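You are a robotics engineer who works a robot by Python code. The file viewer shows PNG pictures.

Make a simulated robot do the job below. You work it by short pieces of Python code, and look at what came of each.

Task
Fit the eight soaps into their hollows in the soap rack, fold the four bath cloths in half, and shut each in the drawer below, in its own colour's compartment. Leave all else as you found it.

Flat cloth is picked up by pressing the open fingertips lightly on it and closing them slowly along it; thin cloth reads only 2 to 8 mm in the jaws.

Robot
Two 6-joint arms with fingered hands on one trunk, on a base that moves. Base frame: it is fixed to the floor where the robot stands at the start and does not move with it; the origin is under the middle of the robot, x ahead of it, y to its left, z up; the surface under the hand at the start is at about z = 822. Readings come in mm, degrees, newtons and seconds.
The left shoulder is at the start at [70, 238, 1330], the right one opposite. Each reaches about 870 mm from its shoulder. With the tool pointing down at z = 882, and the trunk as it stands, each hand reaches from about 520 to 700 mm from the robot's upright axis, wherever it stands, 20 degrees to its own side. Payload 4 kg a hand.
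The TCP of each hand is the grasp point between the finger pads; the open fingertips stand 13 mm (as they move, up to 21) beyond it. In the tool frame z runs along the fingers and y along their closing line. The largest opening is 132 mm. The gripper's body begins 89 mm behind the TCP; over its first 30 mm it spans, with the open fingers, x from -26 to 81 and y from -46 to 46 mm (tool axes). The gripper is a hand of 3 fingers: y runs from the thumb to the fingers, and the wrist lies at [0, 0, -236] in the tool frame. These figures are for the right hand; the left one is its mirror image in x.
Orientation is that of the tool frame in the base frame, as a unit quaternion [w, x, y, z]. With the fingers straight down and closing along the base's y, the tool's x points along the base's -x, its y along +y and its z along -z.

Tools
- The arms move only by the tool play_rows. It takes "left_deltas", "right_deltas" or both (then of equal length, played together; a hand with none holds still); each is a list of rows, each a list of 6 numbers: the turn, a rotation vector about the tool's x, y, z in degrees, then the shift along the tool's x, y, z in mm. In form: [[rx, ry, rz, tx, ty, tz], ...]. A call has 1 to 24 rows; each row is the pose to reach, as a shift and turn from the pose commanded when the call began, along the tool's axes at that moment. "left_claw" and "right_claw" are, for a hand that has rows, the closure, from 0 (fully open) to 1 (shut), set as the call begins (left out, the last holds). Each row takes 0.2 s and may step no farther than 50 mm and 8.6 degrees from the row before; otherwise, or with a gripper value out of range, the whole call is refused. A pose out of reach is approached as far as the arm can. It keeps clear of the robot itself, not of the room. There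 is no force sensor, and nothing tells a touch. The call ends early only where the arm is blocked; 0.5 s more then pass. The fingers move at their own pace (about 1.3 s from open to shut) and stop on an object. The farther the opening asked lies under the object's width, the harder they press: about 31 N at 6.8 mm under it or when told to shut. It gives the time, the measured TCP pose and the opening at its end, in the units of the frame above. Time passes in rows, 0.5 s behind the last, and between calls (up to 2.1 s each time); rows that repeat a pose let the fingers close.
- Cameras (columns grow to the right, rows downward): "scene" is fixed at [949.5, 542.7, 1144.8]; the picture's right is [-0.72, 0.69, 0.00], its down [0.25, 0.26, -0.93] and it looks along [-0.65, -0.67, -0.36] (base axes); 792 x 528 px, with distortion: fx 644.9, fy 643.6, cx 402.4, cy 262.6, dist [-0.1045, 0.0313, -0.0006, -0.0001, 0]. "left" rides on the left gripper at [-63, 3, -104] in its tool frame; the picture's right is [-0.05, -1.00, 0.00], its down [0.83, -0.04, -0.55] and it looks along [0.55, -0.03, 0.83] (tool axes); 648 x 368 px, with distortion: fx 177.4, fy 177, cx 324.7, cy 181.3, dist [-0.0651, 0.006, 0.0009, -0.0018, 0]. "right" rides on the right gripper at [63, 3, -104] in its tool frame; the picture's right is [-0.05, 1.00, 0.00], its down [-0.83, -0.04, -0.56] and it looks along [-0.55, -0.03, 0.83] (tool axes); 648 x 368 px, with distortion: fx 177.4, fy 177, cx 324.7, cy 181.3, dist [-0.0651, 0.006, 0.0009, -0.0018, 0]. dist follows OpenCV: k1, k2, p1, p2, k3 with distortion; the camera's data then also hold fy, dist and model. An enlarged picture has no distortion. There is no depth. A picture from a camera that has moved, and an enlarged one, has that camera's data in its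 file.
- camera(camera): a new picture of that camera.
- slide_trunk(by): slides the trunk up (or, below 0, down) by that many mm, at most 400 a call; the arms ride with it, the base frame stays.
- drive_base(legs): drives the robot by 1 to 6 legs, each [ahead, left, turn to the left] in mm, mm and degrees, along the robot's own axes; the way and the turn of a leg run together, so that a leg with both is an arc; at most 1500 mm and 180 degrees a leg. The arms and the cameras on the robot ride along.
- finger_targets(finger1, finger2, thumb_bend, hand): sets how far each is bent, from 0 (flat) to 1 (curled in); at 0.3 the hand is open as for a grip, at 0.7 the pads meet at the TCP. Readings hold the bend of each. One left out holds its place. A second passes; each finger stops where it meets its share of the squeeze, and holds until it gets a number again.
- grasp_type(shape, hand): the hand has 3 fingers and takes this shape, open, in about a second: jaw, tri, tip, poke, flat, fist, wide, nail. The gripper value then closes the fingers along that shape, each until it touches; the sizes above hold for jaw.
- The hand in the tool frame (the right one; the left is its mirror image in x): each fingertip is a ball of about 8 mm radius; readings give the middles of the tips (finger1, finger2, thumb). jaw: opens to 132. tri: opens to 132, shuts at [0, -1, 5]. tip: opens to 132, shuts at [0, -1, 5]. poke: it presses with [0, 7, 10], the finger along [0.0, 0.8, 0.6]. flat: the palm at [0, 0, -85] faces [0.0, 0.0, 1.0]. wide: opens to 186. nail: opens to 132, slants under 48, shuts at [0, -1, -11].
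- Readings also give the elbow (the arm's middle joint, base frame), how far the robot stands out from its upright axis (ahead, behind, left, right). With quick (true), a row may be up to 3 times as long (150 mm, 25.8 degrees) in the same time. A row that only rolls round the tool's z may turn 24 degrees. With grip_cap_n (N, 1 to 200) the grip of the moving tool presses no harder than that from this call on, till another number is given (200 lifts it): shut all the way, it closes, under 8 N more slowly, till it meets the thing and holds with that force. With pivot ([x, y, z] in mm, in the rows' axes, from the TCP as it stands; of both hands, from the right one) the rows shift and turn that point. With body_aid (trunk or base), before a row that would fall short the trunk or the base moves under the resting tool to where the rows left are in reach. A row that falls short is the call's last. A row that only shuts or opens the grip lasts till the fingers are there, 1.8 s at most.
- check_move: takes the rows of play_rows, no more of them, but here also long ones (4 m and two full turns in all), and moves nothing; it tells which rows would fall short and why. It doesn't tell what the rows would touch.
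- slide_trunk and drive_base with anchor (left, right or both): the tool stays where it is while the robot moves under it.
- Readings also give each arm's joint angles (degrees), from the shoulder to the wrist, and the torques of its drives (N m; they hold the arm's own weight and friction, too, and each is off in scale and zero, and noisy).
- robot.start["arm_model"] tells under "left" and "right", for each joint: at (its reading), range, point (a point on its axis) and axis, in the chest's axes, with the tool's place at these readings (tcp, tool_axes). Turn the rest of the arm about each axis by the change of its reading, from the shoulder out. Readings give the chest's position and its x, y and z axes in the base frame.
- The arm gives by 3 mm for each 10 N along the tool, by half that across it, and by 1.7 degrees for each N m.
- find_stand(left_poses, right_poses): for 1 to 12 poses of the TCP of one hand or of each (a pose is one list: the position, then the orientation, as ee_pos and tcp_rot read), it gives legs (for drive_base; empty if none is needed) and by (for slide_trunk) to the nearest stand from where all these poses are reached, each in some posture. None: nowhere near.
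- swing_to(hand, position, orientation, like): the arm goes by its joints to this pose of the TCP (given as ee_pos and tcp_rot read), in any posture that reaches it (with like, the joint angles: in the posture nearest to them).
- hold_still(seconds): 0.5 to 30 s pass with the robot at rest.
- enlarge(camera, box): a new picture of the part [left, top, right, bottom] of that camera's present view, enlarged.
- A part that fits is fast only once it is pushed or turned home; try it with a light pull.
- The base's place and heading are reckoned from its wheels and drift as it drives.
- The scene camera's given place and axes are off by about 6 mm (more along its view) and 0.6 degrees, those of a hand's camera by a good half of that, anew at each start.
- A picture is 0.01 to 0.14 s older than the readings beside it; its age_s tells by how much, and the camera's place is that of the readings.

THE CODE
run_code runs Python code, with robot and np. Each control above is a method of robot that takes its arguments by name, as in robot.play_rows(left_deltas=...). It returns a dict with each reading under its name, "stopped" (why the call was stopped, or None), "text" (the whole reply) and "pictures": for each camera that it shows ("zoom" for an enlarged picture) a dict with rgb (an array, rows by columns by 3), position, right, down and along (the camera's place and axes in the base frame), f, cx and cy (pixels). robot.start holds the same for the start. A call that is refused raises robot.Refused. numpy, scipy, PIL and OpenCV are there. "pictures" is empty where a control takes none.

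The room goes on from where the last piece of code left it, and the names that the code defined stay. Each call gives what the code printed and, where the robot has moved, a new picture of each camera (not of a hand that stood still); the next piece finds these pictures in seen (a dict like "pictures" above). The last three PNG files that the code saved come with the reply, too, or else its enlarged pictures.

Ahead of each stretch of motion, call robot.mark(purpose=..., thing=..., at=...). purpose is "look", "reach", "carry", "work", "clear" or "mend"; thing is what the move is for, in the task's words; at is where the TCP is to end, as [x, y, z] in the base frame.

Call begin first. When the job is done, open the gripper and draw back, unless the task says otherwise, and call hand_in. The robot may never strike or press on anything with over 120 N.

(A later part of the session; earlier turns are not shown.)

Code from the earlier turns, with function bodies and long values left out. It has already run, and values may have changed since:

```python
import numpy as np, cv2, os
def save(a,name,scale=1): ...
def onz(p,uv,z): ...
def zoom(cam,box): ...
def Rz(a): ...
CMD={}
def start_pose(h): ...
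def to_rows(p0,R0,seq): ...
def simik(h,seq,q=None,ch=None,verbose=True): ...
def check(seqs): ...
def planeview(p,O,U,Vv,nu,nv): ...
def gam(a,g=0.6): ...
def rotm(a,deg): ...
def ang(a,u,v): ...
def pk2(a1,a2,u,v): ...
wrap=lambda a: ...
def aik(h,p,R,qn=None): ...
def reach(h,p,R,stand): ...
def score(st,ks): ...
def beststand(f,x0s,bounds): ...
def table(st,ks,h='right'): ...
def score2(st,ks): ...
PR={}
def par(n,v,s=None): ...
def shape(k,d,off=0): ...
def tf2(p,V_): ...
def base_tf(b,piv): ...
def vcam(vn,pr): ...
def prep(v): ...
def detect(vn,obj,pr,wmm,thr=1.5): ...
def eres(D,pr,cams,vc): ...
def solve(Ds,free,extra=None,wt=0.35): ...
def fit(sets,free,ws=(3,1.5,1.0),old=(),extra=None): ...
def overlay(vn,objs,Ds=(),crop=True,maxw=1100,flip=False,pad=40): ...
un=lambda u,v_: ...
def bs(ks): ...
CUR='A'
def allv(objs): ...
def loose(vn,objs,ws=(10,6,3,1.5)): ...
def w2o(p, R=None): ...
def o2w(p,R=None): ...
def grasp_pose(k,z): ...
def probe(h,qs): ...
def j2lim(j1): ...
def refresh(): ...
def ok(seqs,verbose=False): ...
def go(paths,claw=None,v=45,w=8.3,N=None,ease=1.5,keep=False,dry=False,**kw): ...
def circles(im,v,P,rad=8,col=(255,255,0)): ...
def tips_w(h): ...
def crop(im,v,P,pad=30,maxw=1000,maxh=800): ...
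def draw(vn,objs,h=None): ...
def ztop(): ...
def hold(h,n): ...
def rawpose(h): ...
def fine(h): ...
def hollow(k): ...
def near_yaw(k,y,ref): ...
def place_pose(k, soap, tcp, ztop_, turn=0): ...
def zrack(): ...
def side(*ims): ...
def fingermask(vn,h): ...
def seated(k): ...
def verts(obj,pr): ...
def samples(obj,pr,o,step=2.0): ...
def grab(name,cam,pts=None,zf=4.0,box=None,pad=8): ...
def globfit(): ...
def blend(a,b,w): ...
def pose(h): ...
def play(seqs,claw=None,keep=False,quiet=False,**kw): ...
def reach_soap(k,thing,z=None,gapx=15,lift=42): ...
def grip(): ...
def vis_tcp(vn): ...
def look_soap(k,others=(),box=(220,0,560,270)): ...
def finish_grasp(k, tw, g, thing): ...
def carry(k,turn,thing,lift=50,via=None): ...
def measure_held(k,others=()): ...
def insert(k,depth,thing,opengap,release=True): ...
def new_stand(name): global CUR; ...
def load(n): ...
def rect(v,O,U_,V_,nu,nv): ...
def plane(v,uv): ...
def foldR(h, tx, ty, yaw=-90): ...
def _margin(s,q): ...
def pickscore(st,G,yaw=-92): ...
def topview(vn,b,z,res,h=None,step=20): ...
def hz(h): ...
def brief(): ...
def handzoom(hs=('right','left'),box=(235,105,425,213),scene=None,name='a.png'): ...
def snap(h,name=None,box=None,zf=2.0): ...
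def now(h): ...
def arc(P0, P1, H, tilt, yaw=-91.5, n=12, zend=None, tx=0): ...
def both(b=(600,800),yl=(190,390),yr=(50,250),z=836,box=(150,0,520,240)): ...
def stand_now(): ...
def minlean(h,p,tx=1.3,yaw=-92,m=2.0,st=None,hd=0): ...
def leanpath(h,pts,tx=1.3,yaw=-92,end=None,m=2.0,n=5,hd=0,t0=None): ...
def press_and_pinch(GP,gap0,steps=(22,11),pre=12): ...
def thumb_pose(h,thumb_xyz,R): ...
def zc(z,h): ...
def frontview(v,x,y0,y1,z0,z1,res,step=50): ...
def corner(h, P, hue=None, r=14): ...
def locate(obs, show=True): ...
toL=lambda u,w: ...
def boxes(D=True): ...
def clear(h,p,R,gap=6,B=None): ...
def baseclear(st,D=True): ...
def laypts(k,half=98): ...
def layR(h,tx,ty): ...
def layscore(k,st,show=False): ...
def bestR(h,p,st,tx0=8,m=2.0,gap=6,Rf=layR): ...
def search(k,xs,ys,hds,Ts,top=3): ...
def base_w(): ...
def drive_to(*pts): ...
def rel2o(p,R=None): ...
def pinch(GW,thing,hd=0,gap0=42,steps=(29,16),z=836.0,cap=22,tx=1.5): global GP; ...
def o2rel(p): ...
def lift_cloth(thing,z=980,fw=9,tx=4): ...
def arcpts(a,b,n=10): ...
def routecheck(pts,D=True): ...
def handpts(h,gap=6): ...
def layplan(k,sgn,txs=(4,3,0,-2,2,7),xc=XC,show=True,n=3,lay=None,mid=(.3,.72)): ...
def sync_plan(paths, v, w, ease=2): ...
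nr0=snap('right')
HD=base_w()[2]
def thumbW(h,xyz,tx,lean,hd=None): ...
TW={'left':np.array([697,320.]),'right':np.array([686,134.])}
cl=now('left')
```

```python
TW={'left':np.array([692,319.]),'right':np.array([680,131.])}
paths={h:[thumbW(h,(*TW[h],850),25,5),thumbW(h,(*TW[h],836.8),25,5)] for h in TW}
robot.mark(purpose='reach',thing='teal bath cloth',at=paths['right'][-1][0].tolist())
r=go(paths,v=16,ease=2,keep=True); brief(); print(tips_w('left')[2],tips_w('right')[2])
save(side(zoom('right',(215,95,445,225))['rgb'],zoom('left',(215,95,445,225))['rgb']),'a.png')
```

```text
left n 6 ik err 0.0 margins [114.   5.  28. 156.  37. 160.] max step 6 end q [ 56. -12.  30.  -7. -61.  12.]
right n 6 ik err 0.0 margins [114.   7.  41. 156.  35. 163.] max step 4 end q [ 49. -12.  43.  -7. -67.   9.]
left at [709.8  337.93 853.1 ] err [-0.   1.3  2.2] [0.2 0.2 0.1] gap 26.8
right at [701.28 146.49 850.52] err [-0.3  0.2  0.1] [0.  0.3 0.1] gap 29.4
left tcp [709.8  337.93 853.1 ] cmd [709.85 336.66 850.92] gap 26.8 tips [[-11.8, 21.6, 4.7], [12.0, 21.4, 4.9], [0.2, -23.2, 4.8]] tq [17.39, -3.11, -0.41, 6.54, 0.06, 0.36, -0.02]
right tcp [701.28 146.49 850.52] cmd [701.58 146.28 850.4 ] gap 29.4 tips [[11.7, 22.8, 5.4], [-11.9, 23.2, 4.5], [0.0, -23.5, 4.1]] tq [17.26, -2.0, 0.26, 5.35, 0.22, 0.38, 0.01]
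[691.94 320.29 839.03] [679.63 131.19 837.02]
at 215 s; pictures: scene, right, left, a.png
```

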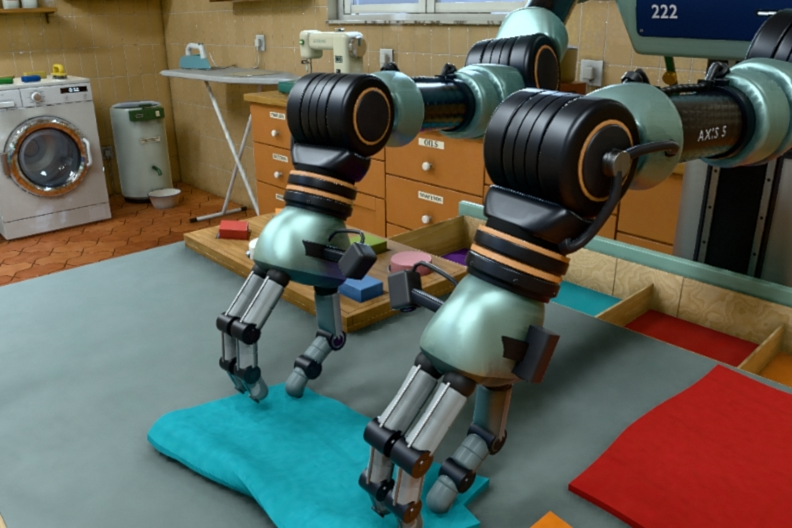

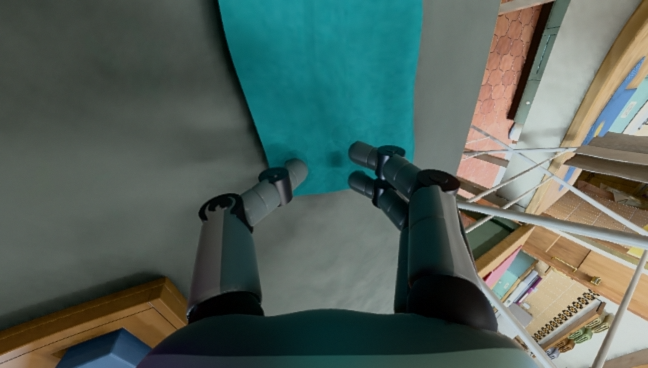

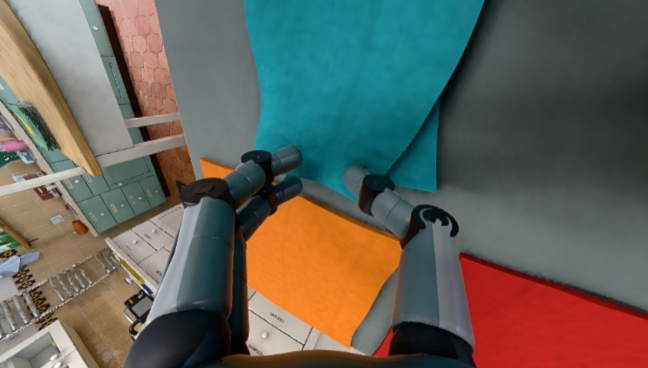

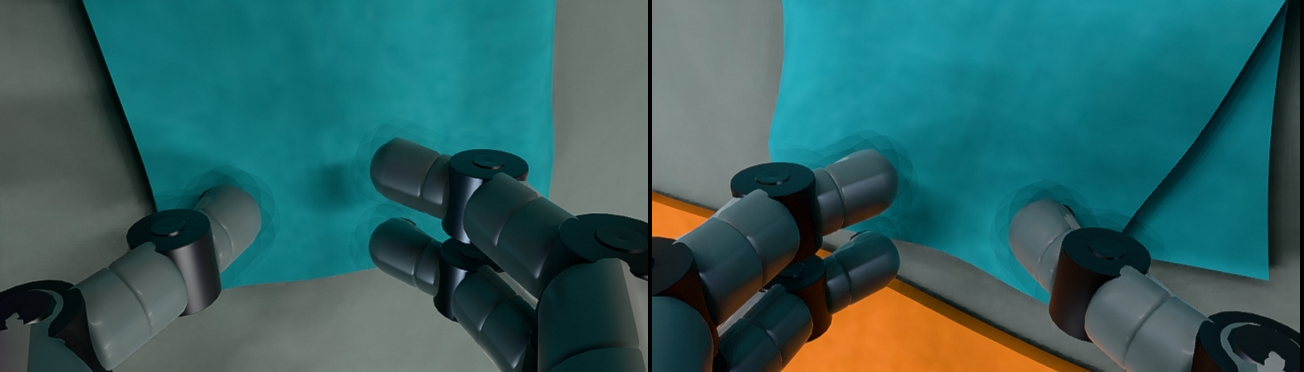

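```python
def tpath(h,K):
    W=[]; 
    for x,y,z,tx in K:
        for l in np.arange(5,45,1.):
            p,R=thumbW(h,(x,y,z),tx,l)
            if reach(h,p,R,stand_now())[1]>2: break
        W.append((p,R)); print(h,(x,y,z),tx,'lean',l)
    return W
paths={'left':tpath('left',[(691,319,835.8,25),(660,319,835.5,20),(635,319,833,16),(600,319,832.5,11)]),
       'right':tpath('right',[(680,131,832.3,25),(655,131,832.3,20),(632,131,832.3,16),(603,131,832.3,11)])}
pl=sync_plan(paths,13,4,ease=2)
robot.mark(purpose='mend',thing='teal bath cloth',at=paths['right'][-1][0].tolist())
r=play(pl,keep=True); brief(); print(tips_w('left'),tips_w('right'))
nl,nr=both(b=(560,820),yl=(180,380),yr=(40,240),z=830,box=(100,0,560,260))
```

```text
left (691, 319, 835.8) 25 lean 5.0
left (660, 319, 835.5) 20 lean 5.0
left (635, 319, 833) 16 lean 5.0
left (600, 319, 832.5) 11 lean 5.0
right (680, 131, 832.3) 25 lean 5.0
right (655, 131, 832.3) 20 lean 5.0
right (632, 131, 832.3) 16 lean 5.0
right (603, 131, 832.3) 11 lean 5.0
left n 10 ik err 0.0 margins [109.   3.  28. 157.  29. 160.] max step 4 end q [ 43. -14.  53.  -7. -86.   9.]
right n 10 ik err 0.0 margins [109.   6.  40. 157.  29. 162.] max step 3 end q [ 43. -13.  54.  -6. -86.   8.]
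left at [619.27 335.7  843.92] err [-1.5  0.9  2.3] [-0.2 -0.1 -0.1] gap 26.8
right at [627.78 145.73 843.05] err [0.5 0.2 2.3] [ 0.  -0.1 -0.2] gap 28.9
left tcp [619.27 335.7  843.92] cmd [620.73 334.82 841.62] gap 26.8 tips [[-11.8, 21.6, 4.7], [12.0, 21.4, 4.9], [0.0, -23.7, 3.6]] tq [15.87, -3.97, -0.37, 5.55, 0.22, -0.13, 0.02]
right tcp [627.78 145.73 843.05] cmd [627.3  145.57 840.78] gap 28.9 tips [[11.7, 22.8, 5.4], [-11.9, 23.2, 4.5], [0.0, -23.5, 4.1]] tq [13.32, -1.89, -0.04, 3.86, 0.29, -0.29, -0.09]
[[642.73 309.64 844.54]
 [642.09 333.32 842.14]
 [597.85 319.8  835.86]] [[648.98 143.05 843.17]
 [649.63 119.47 842.06]
 [603.5  131.24 834.53]]
[[648.98 143.05 843.17]
 [649.63 119.47 842.06]
 [603.5  131.24 834.53]] [[642.73 309.64 844.54]
 [642.09 333.32 842.14]
 [597.85 319.8  835.86]]
at 218 s; pictures: scene, right, left, a.png
```

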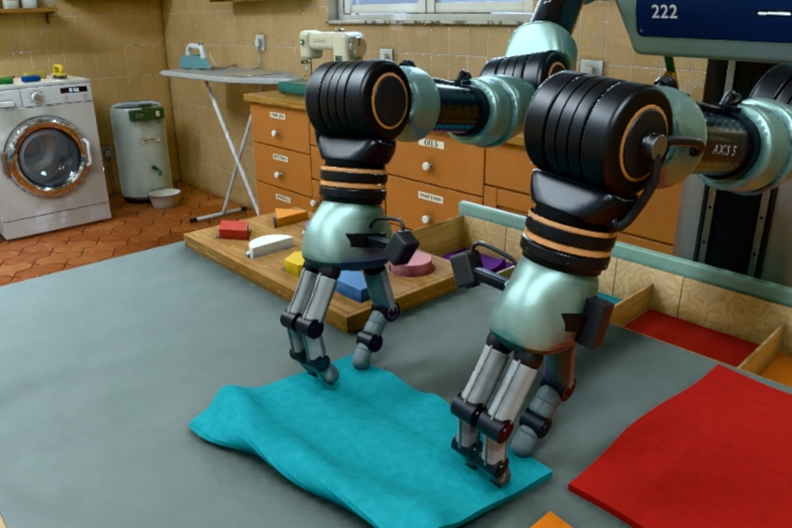

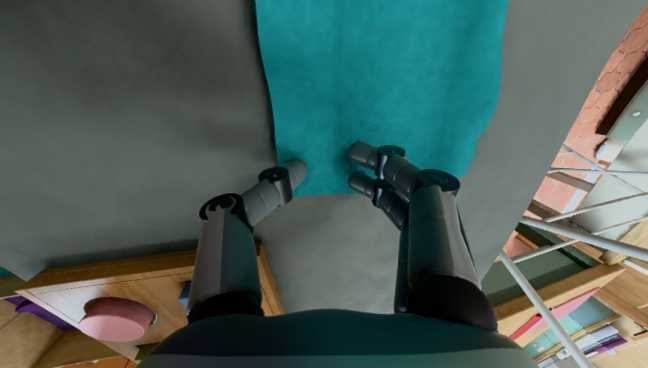

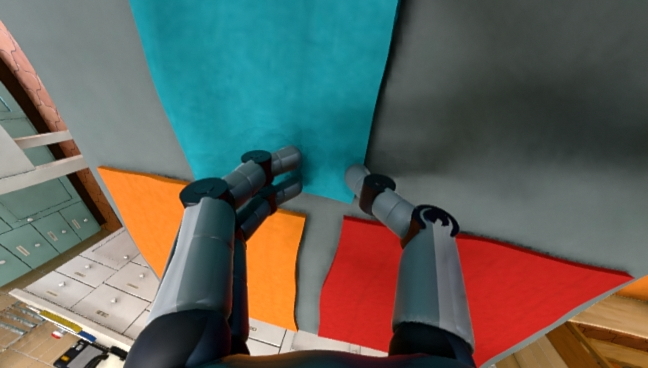

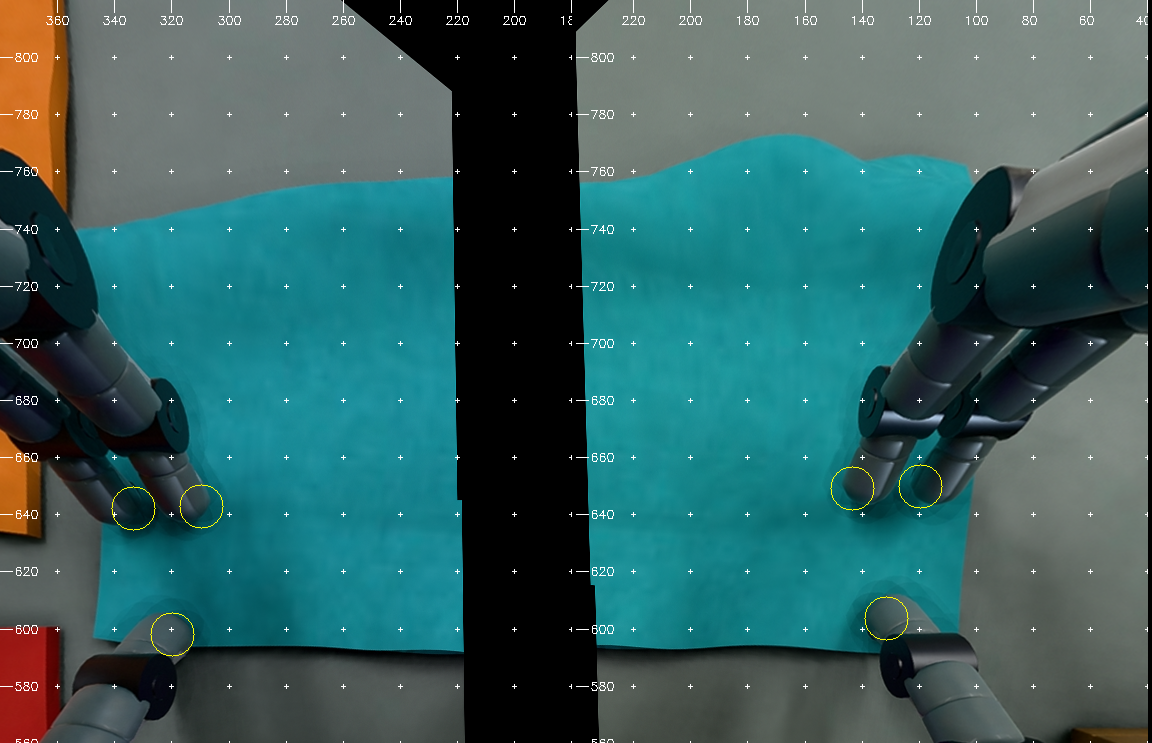

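```python
st=(0,0,0,-65)
for x in (660,640,620,600,580,560,540,520):
    print(x,[(tx,[minlean(h,(x,s*96,837),tx,-90,st=st) for h,s in(('left',1),('right',-1))]) for tx in (1.5,-5,-10)])
print(base_w(),[o2rel(pose(h)[0]) for h in('left','right')])
save(zoom('scene',(180,330,560,528))['rgb'],'a.png')
```

```text
660 [(1.5, [np.float64(0.0), np.float64(0.0)]), (-5, [None, None]), (-10, [None, None])]
640 [(1.5, [np.float64(0.0), np.float64(0.0)]), (-5, [np.float64(0.5), np.float64(0.0)]), (-10, [None, None])]
620 [(1.5, [np.float64(5.5), np.float64(0.0)]), (-5, [np.float64(0.0), np.float64(0.0)]), (-10, [np.float64(2.0), np.float64(1.0)])]
600 [(1.5, [np.float64(10.5), np.float64(4.5)]), (-5, [np.float64(2.5), np.float64(0.0)]), (-10, [np.float64(0.0), np.float64(0.0)])]
580 [(1.5, [np.float64(15.5), np.float64(11.0)]), (-5, [np.float64(9.0), np.float64(2.0)]), (-10, [np.float64(2.0), np.float64(0.0)])]
560 [(1.5, [np.float64(19.0), np.float64(15.5)]), (-5, [np.float64(14.0), np.float64(9.0)]), (-10, [np.float64(9.0), np.float64(2.0)])]
540 [(1.5, [np.float64(21.5), np.float64(18.5)]), (-5, [np.float64(18.0), np.float64(14.0)]), (-10, [np.float64(14.0), np.float64(9.0)])]
520 [(1.5, [np.float64(24.0), np.float64(20.5)]), (-5, [np.float64(20.5), np.float64(17.5)]), (-10, [np.float64(22.5), np.float64(23.0)])]
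[-39.9  215.4    1.26] [array([662.45,  91.04, 843.92]), array([663.66, -99.12, 843.05])]
at 218 s; pictures: a.png
```

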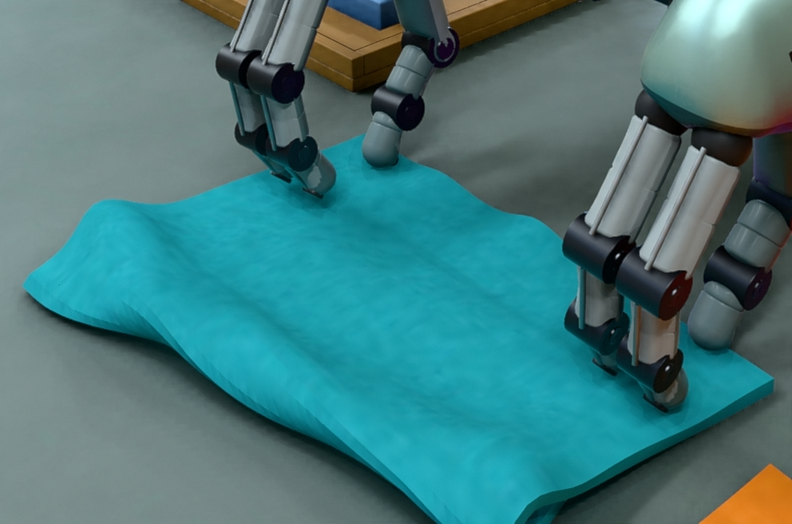

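```python
def tcpW(h,xyz,tx,lean): return w2o(np.array(xyz,float),Rz(HD)@foldR(h,tx,lean,-90))
c={h:o2w(*start_pose(h))[0] for h in('left','right')}; print(c)
paths={h:[tcpW(h,(c[h][0]-8,c[h][1],839.0),6,3),tcpW(h,(c[h][0]-22,c[h][1],836.3),1,0.5)] for h in c}
pl=sync_plan(paths,12,4,ease=1.5)
robot.mark(purpose='mend',thing='teal bath cloth',at=(paths['right'][-1][0]+[-110,0,0]).tolist())
r=play(pl,keep=True); print(tips_w('left'),tips_w('right'))
cmd_rel={h:o2rel(*CMD[h]) if False else None for h in c}
save(side(zoom('right',(215,95,445,225))['rgb'],zoom('left',(215,95,445,225))['rgb']),'b.png')
b=base_w(); r=drive_to((b[0]-110,b[1]-2.4,b[2])); print(r['stopped']); brief()
nl,nr=both(b=(430,750),yl=(180,380),yr=(40,240),z=828,box=(60,0,600,260))
```

```text
{'left': array([621.84, 320.08, 841.62]), 'right': array([625.3 , 130.75, 840.78])}
left n 5 ik err 0.0 margins [110.   3.  40. 155.  24. 161.] max step 4 end q [ 50. -14.  42.  -9. -91.  11.]
right n 5 ik err 0.0 margins [110.   6.  41. 155.  23. 162.] max step 3 end q [ 49. -14.  43.  -9. -92.  10.]
left at [598.22 334.94 839.42] err [-0.5  0.5  3.1] [-0.3 -0.2  0. ] gap 30.7
right at [606.41 145.2  839.76] err [ 1.1 -0.   3.5] [ 0.2 -0.3 -0.1] gap 29.4
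[[623.8  308.76 835.2 ]
 [620.96 333.58 833.7 ]
 [574.51 320.35 835.09]] [[627.08 142.93 835.04]
 [627.94 119.34 835.65]
 [581.01 130.31 835.12]]
legs [[-110.0, 0.0, 0.0]]
base now [-144.43  214.61    1.46] aim [-149.8   213.      1.26]
None
left tcp [490.28 332.18 838.08] cmd [490.28 332.18 838.08] gap 29.7 tips [[-11.0, 23.7, 4.5], [11.5, 25.1, 5.3], [-0.2, -23.5, 4.4]] tq [16.37, -3.23, -0.2, 6.32, -0.1, 0.65, -0.13]
right tcp [497.53 142.23 836.09] cmd [497.53 142.23 836.09] gap 22.5 tips [[12.2, 9.5, 1.3], [-11.7, 10.7, 1.8], [0.8, -12.7, -1.1]] tq [17.04, -3.13, 0.16, 5.3, 0.06, 0.07, -0.07]
[[504.73 141.96 834.99]
 [506.49 118.09 834.39]
 [482.76 130.04 837.01]] [[515.41 309.13 834.12]
 [516.26 331.65 833.05]
 [467.96 318.73 833.29]]
at 222 s; pictures: scene, right, left, b.png, a.png
```

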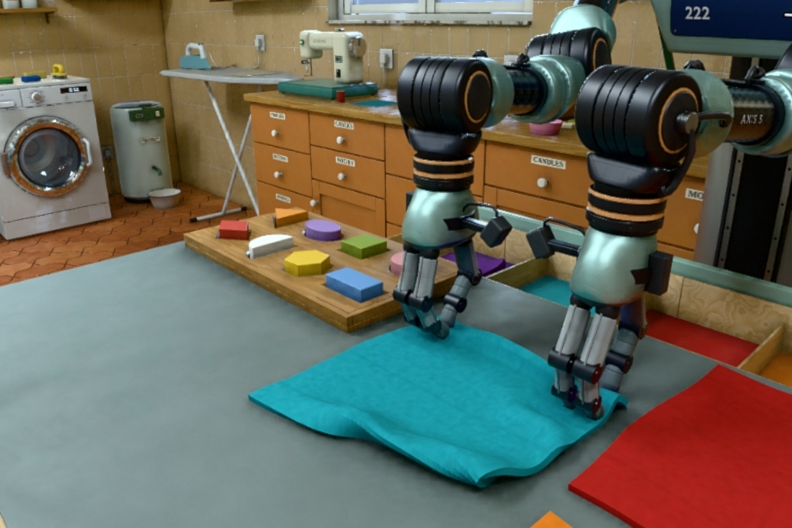

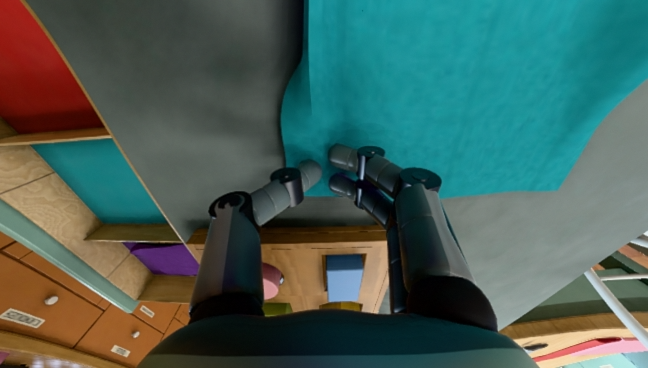

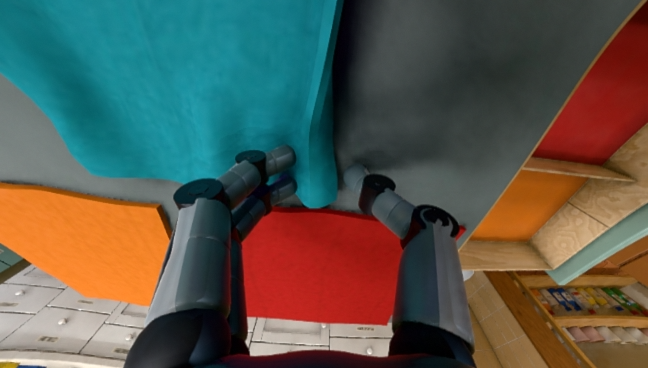

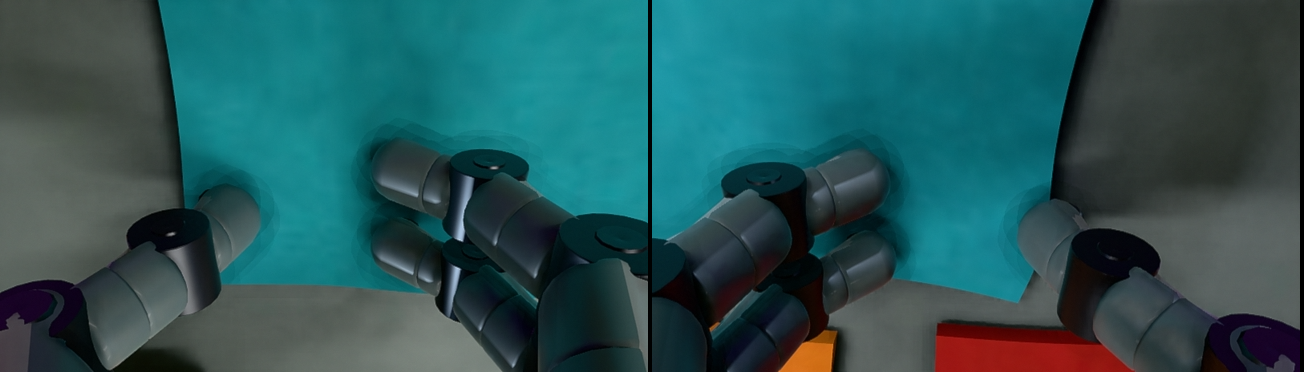

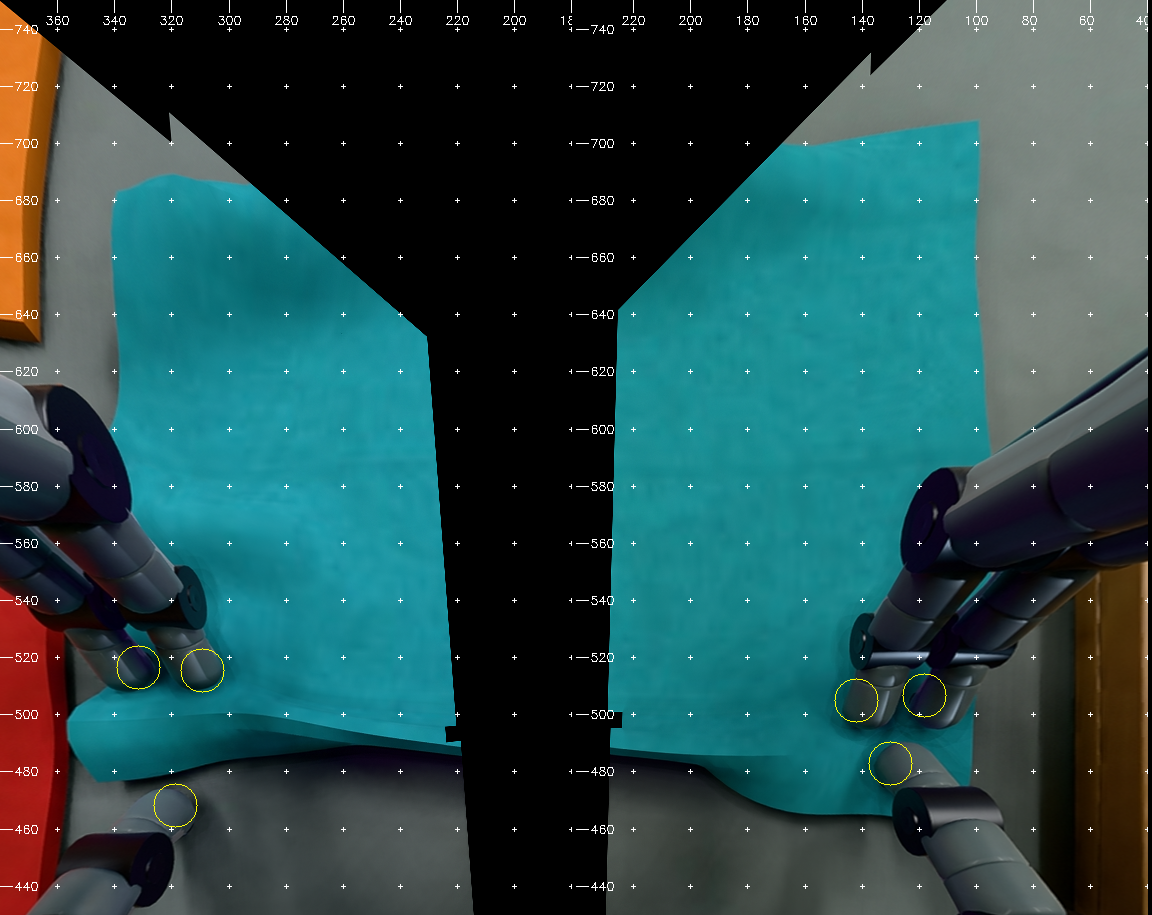

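```python
save(zoom('scene',(400,330,660,503))['rgb'],'a.png')
save(np.concatenate([side(zoom('left',(230,110,410,212))['rgb'],zoom('left',(230,0,410,102))['rgb']),side(zoom('right',(230,110,410,212))['rgb'],zoom('right',(230,0,410,102))['rgb'])]),'b.png')
save(zoom('scene',(240,340,500,513))['rgb'],'c.png')
```

```text
at 222 s; pictures: a.png, b.png, c.png
```

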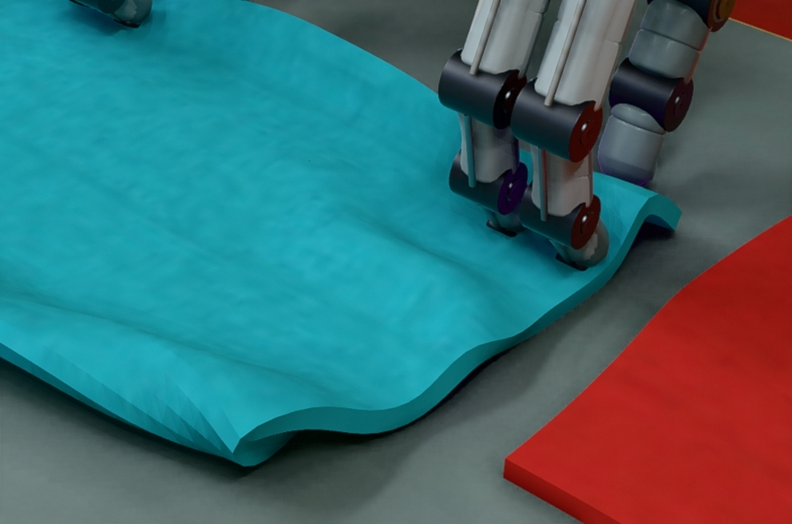

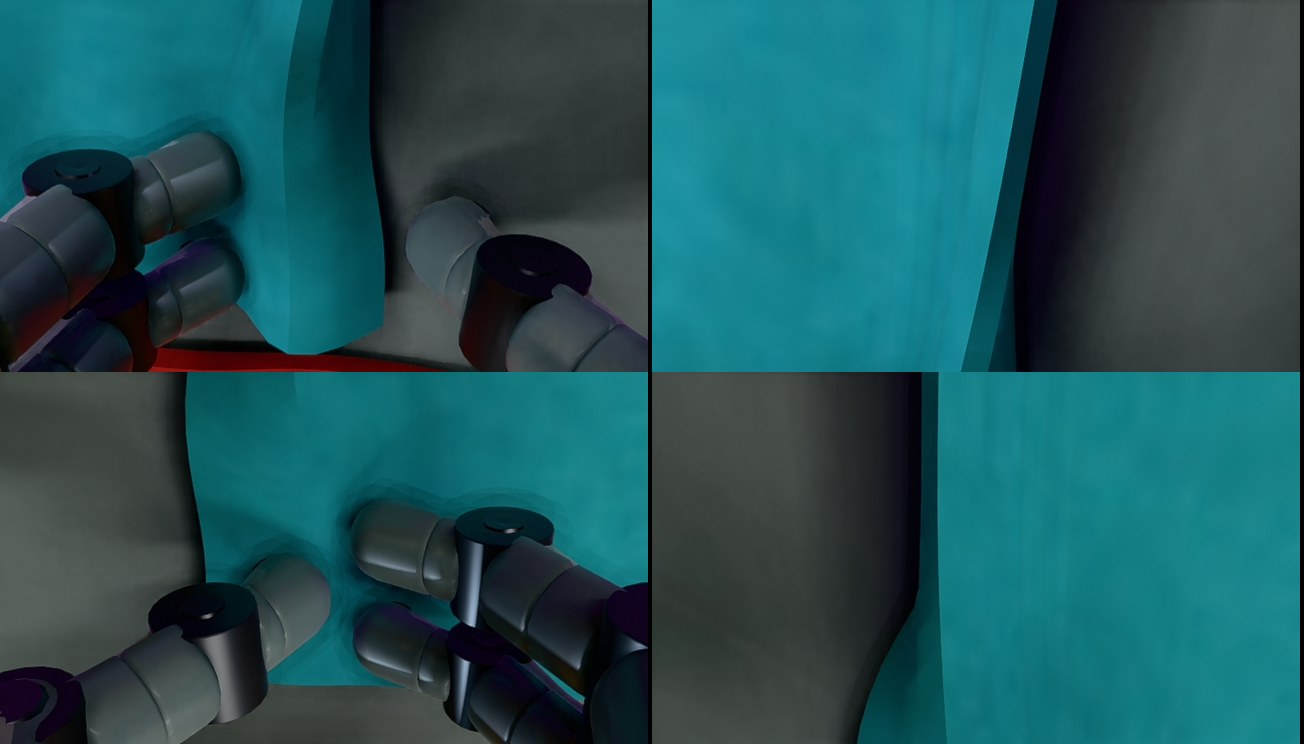

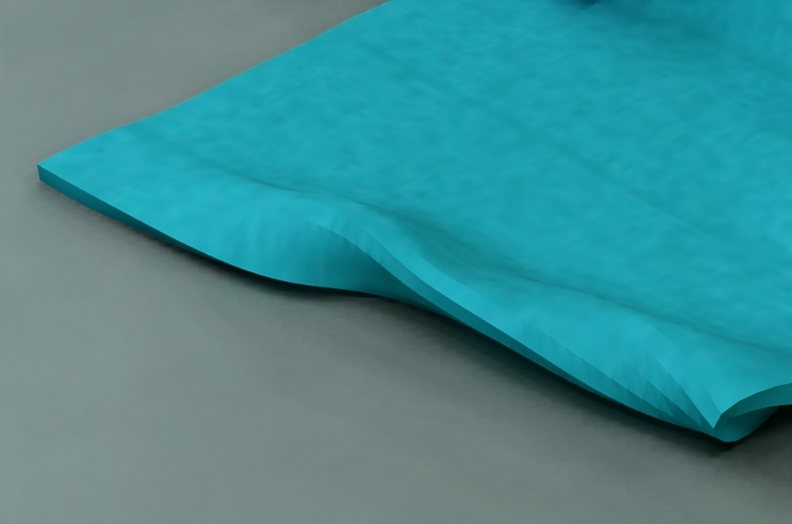

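```python
HD=base_w()[2]
c={h:o2w(*pose(h))[0] for h in('left','right')}
paths={h:[tcpW(h,(c[h][0],c[h][1],850),1,0.5),tcpW(h,(c[h][0]+5,c[h][1]+(-4 if h=='left' else -6),878),1.5,0.5)] for h in c}
robot.mark(purpose='mend',thing='teal bath cloth',at=paths['right'][-1][0].tolist())
r=go(paths,v=20,ease=1.5); brief()
nl,nr=both(b=(430,750),yl=(180,380),yr=(40,240),z=827.4,box=(60,0,600,260))
save(zoom('scene',(230,290,650,528))['rgb'],'b.png')
```

```text
left n 4 ik err 0.0 margins [115.   3.  42. 155.  17. 161.] max step 2 end q [ 51. -15.  48.  -9. -98.  11.]
right n 4 ik err 0.0 margins [115.   6.  43. 155.  16. 162.] max step 2 end q [ 50. -14.  50.  -9. -99.   9.]
left at [495.   328.58 877.46] err [-0.3  0.3 -0.5] [ 0.1  0.3 -0. ] gap 28.8
right at [504.04 136.46 877.44] err [ 1.4  0.1 -0.6] [ 0.2  0.4 -0.1] gap 26.9
left tcp [495.   328.58 877.46] cmd [495.18 328.42 877.73] gap 28.8 tips [[-11.0, 23.7, 4.5], [12.6, 22.1, 4.9], [-0.2, -23.5, 4.4]] tq [17.93, -4.02, -0.65, 6.36, -0.03, 0.0, -0.05]
right tcp [504.04 136.46 877.44] cmd [503.34 136.39 877.72] gap 26.9 tips [[12.2, 21.6, 5.5], [-11.8, 22.0, 4.7], [0.0, -22.8, 4.3]] tq [17.93, -2.33, 0.14, 4.99, 0.21, 0.05, 0.04]
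[[523.32 136.43 872.51]
 [524.27 112.44 873.04]
 [479.21 123.17 872.68]] [[520.08 305.47 873.53]
 [517.9  329.02 872.94]
 [472.64 315.07 872.57]]
at 223 s; pictures: scene, right, left, a.png, b.png
```

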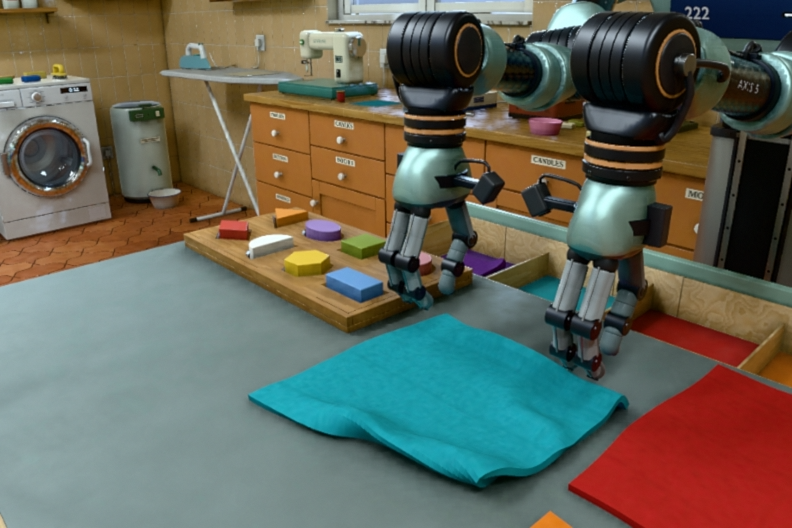

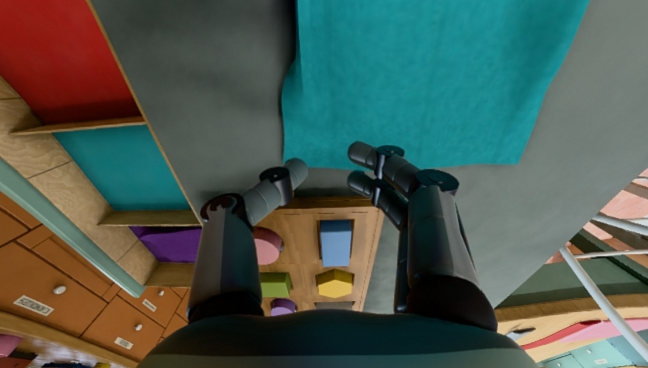

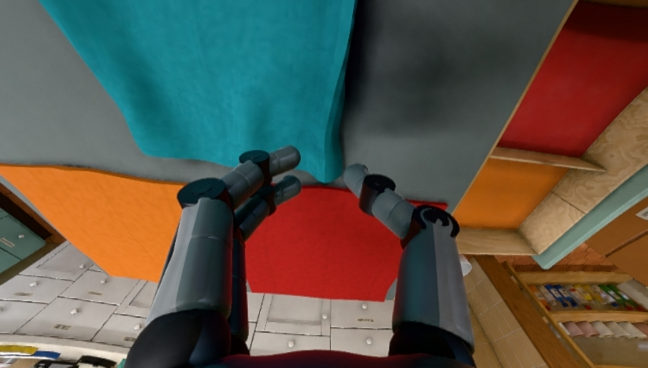

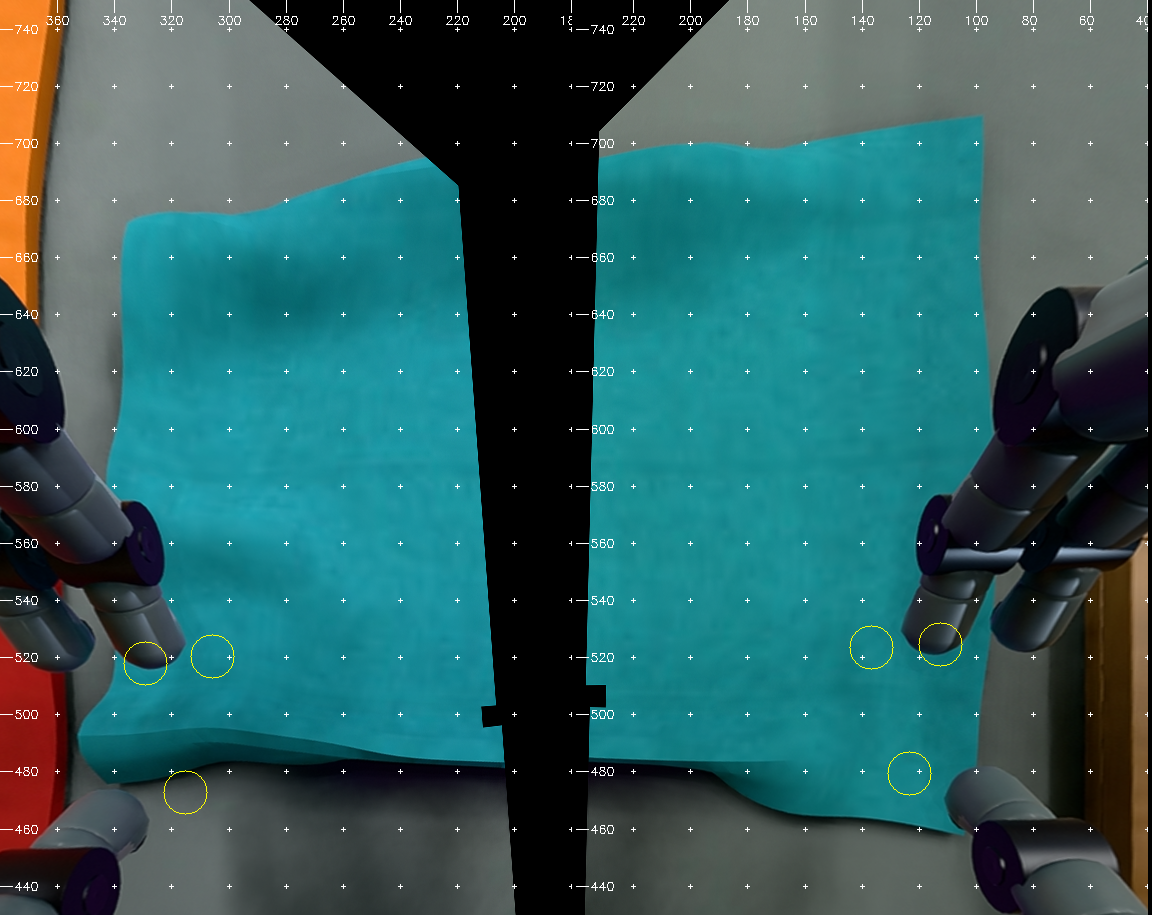

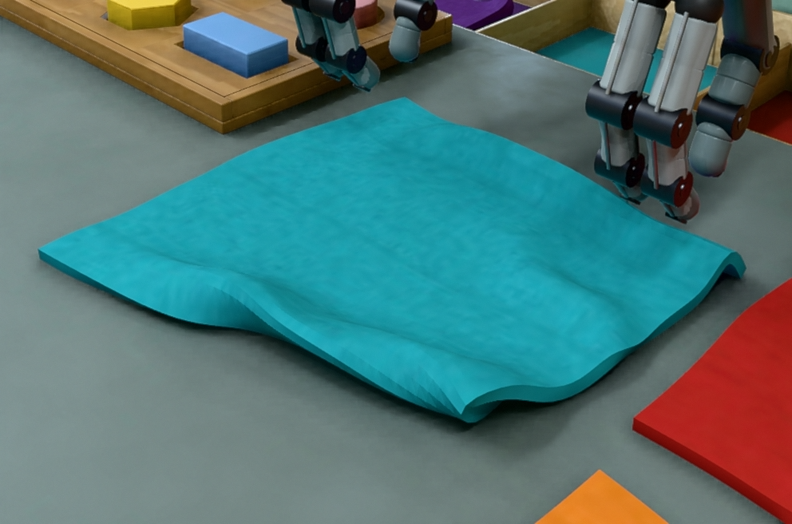

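```python
robot.mark(purpose='reach',thing='teal bath cloth',at=w2o((581,123,878)).tolist())
r=drive_to((-58,207,0.6)); print(r['stopped'])
nl,nr=both(b=(430,750),yl=(180,380),yr=(40,240),z=827.4,box=(60,0,600,260))
```

```text
legs [[86.5, -9.2, -0.86]]
base now [-57.99 203.7    0.76] aim [-58.  207.    0.6]
None
[[607.41 119.01 872.78]
 [608.    95.01 873.27]
 [563.1  106.43 872.91]] [[608.64 289.03 874.21]
 [606.79 312.61 873.59]
 [561.34 299.3  873.11]]
at 225 s; pictures: scene, right, left, a.png
```

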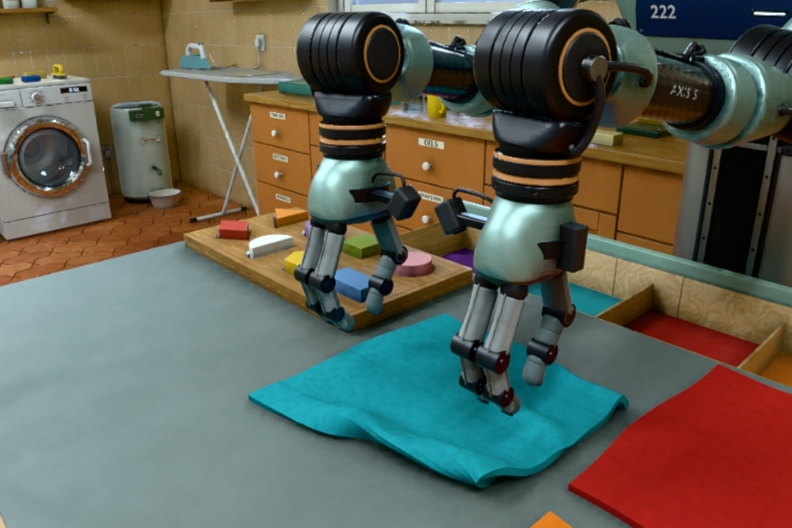

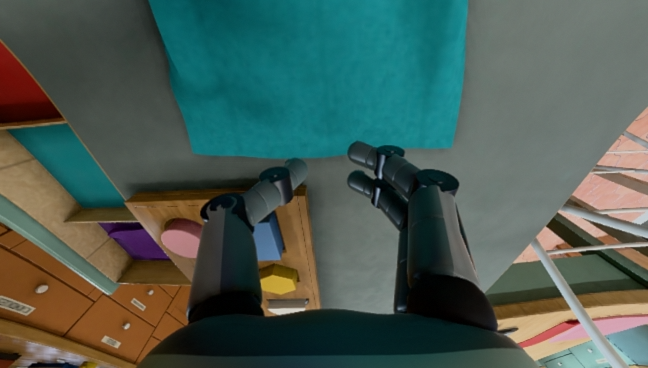

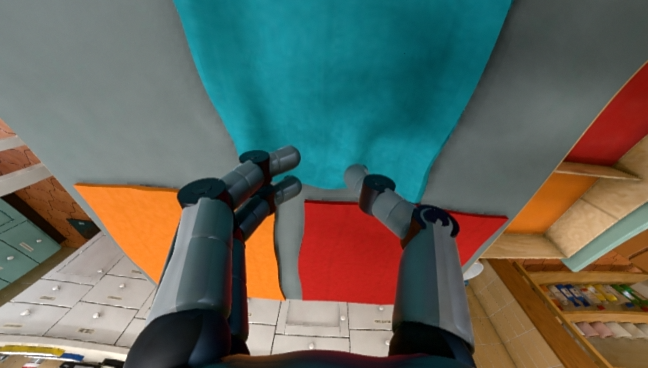

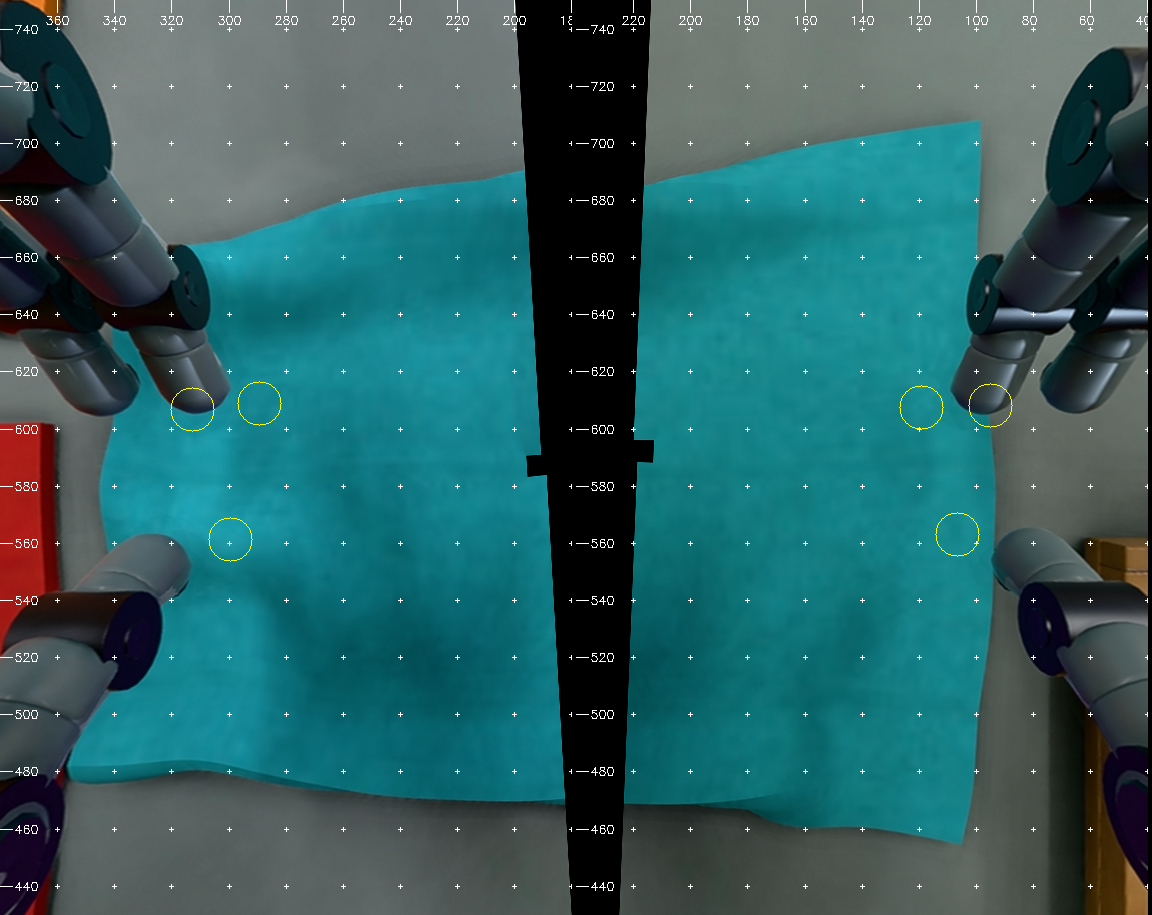

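```python
pinch({'right':(579.5,123),'left':(578,314)},'teal bath cloth',hd=0.4)
```

```text
right n 6 ik err 0.0 margins [115.   4.  41. 153.  17. 161.] max step 2 end q [ 49. -15.  43. -10. -92.  11.]
left n 6 ik err 0.0 margins [114.   3.  44. 154.  18. 162.] max step 1 end q [ 48. -14.  46.  -9. -93.   9.]
right at [582.03 137.24 839.21] err [0.4 0.2 3.2] [ 0.  -0.2  0.1] gap 42.0
left at [575.44 327.95 839.73] err [-1.6 -0.1  3.7] [ 0.  -0.3  0.2] gap 42.5
29 226.8 [[-11.3, 24.7, 5.1], [11.7, 25.0, 4.5], [0.1, -26.0, 4.2]] [[11.4, 23.4, 4.0], [-11.1, 23.3, 4.7], [-0.1, -27.1, 4.3]]
16 228.0 [[-11.7, 9.6, 4.6], [11.9, 10.5, 3.5], [0.1, -10.7, 2.4]] [[11.4, 11.4, 4.3], [-11.9, 11.1, 3.8], [-0.1, -10.9, 2.1]]
0 229.0 [[-12.5, 8.9, 4.0], [12.5, 8.3, 2.8], [-0.1, -9.0, 1.6]] [[11.3, 8.9, 3.3], [-11.3, 8.8, 2.4], [0.5, -9.3, 2.2]]
left tcp [576.28 327.6  837.88] cmd [577.   328.02 836.  ] gap 8.8 tips [[-12.5, 8.9, 4.0], [12.5, 8.3, 2.8], [-0.1, -9.0, 1.6]] tq [14.61, -3.33, 0.01, 5.79, 0.08, -0.23, -0.1]
right tcp [584.13 136.17 837.25] cmd [581.63 137.07 836.  ] gap 10.5 tips [[11.3, 8.9, 3.3], [-11.3, 8.8, 2.4], [0.5, -9.3, 2.2]] tq [13.92, -2.97, 0.19, 3.91, 0.28, -0.34, -0.02]
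at 229 s; pictures: scene, right, left, a.png
```

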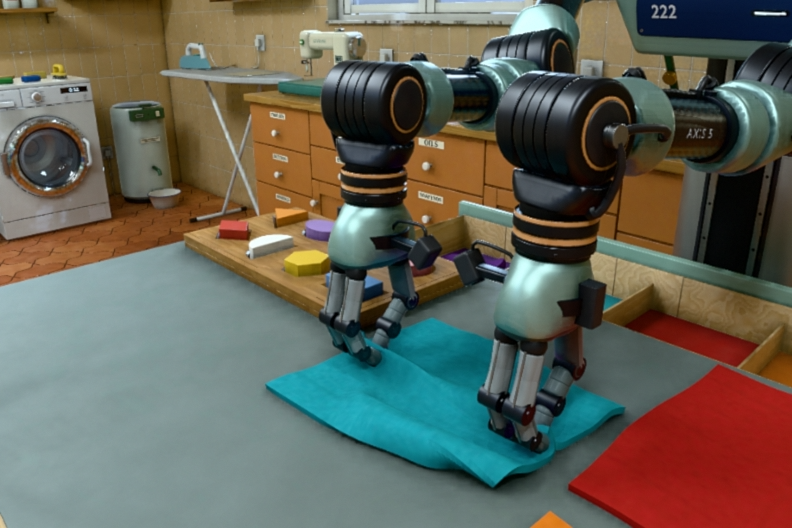

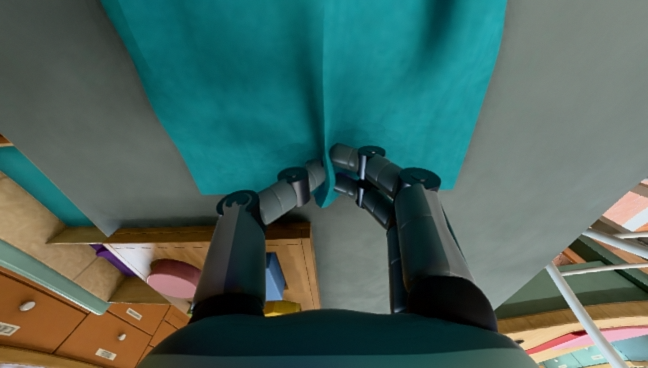

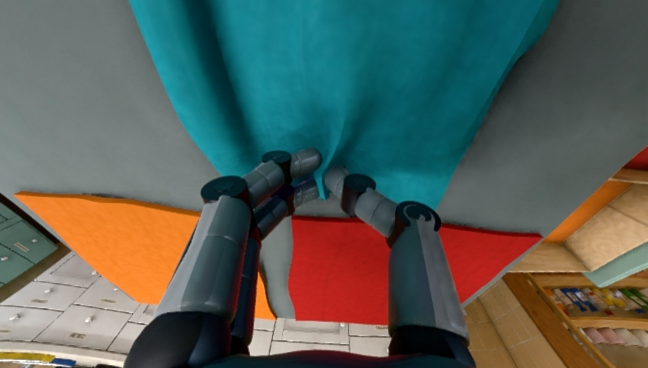

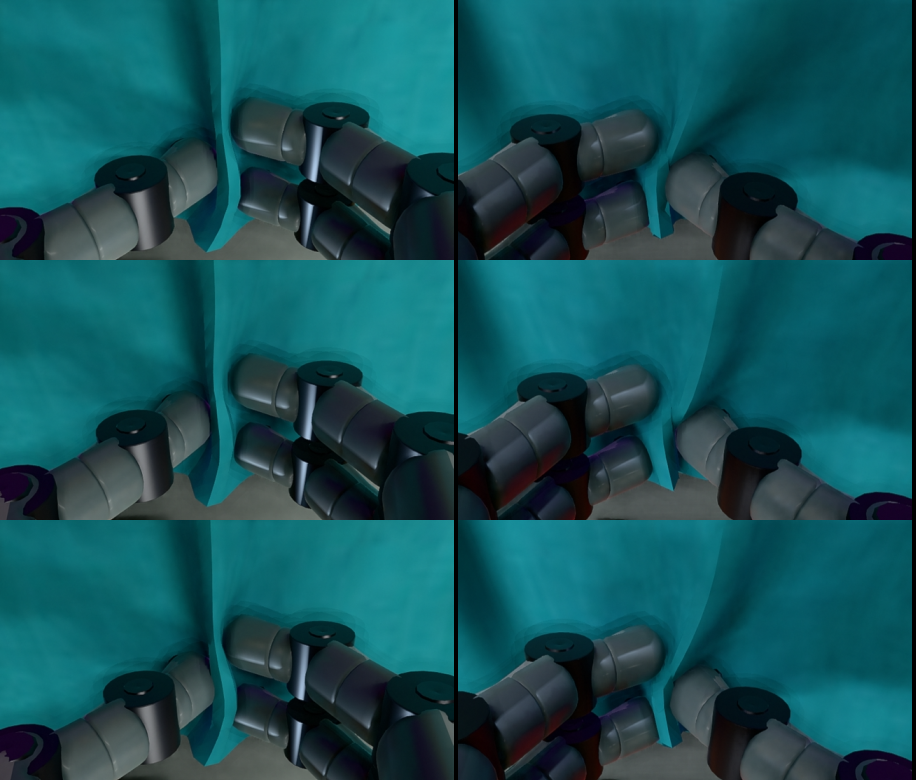

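```python
r=lift_cloth('teal bath cloth',fw=10); brief()
save(zoom('scene',(260,150,680,430))['rgb'],'a.png')
```

```text
right n 10 ik err 0.0 margins [114.   4.  41. 153.   6. 161.] max step 3 end q [  56.  -17.   56.  -11. -109.   10.]
left n 10 ik err 0.0 margins [114.   3.  44. 154.   5. 163.] max step 3 end q [  55.  -15.   58.  -10. -110.    8.]
right at [595.8  137.21 981.27] err [ 0.2 -0.3  1.3] [0.2 0.1 0.2] gap 8.9
left at [589.41 327.81 981.04] err [-1.6 -0.6  1. ] [ 0.1 -0.1  0.3] gap 8.8
left tcp [589.41 327.81 981.04] cmd [590.2  328.12 980.52] gap 8.8 tips [[-12.5, 8.9, 4.0], [12.2, 6.7, 2.6], [-0.1, -9.0, 1.6]] tq [17.53, -3.42, -0.39, 6.15, -0.09, 0.21, -0.09]
right tcp [595.8  137.21 981.27] cmd [595.71 137.35 980.64] gap 8.9 tips [[12.2, 8.2, 4.2], [-12.0, 9.3, 4.2], [0.5, -9.3, 2.2]] tq [18.14, -2.47, -0.1, 4.85, 0.17, 0.08, 0.0]
at 232 s; pictures: scene, right, left, a.png
```

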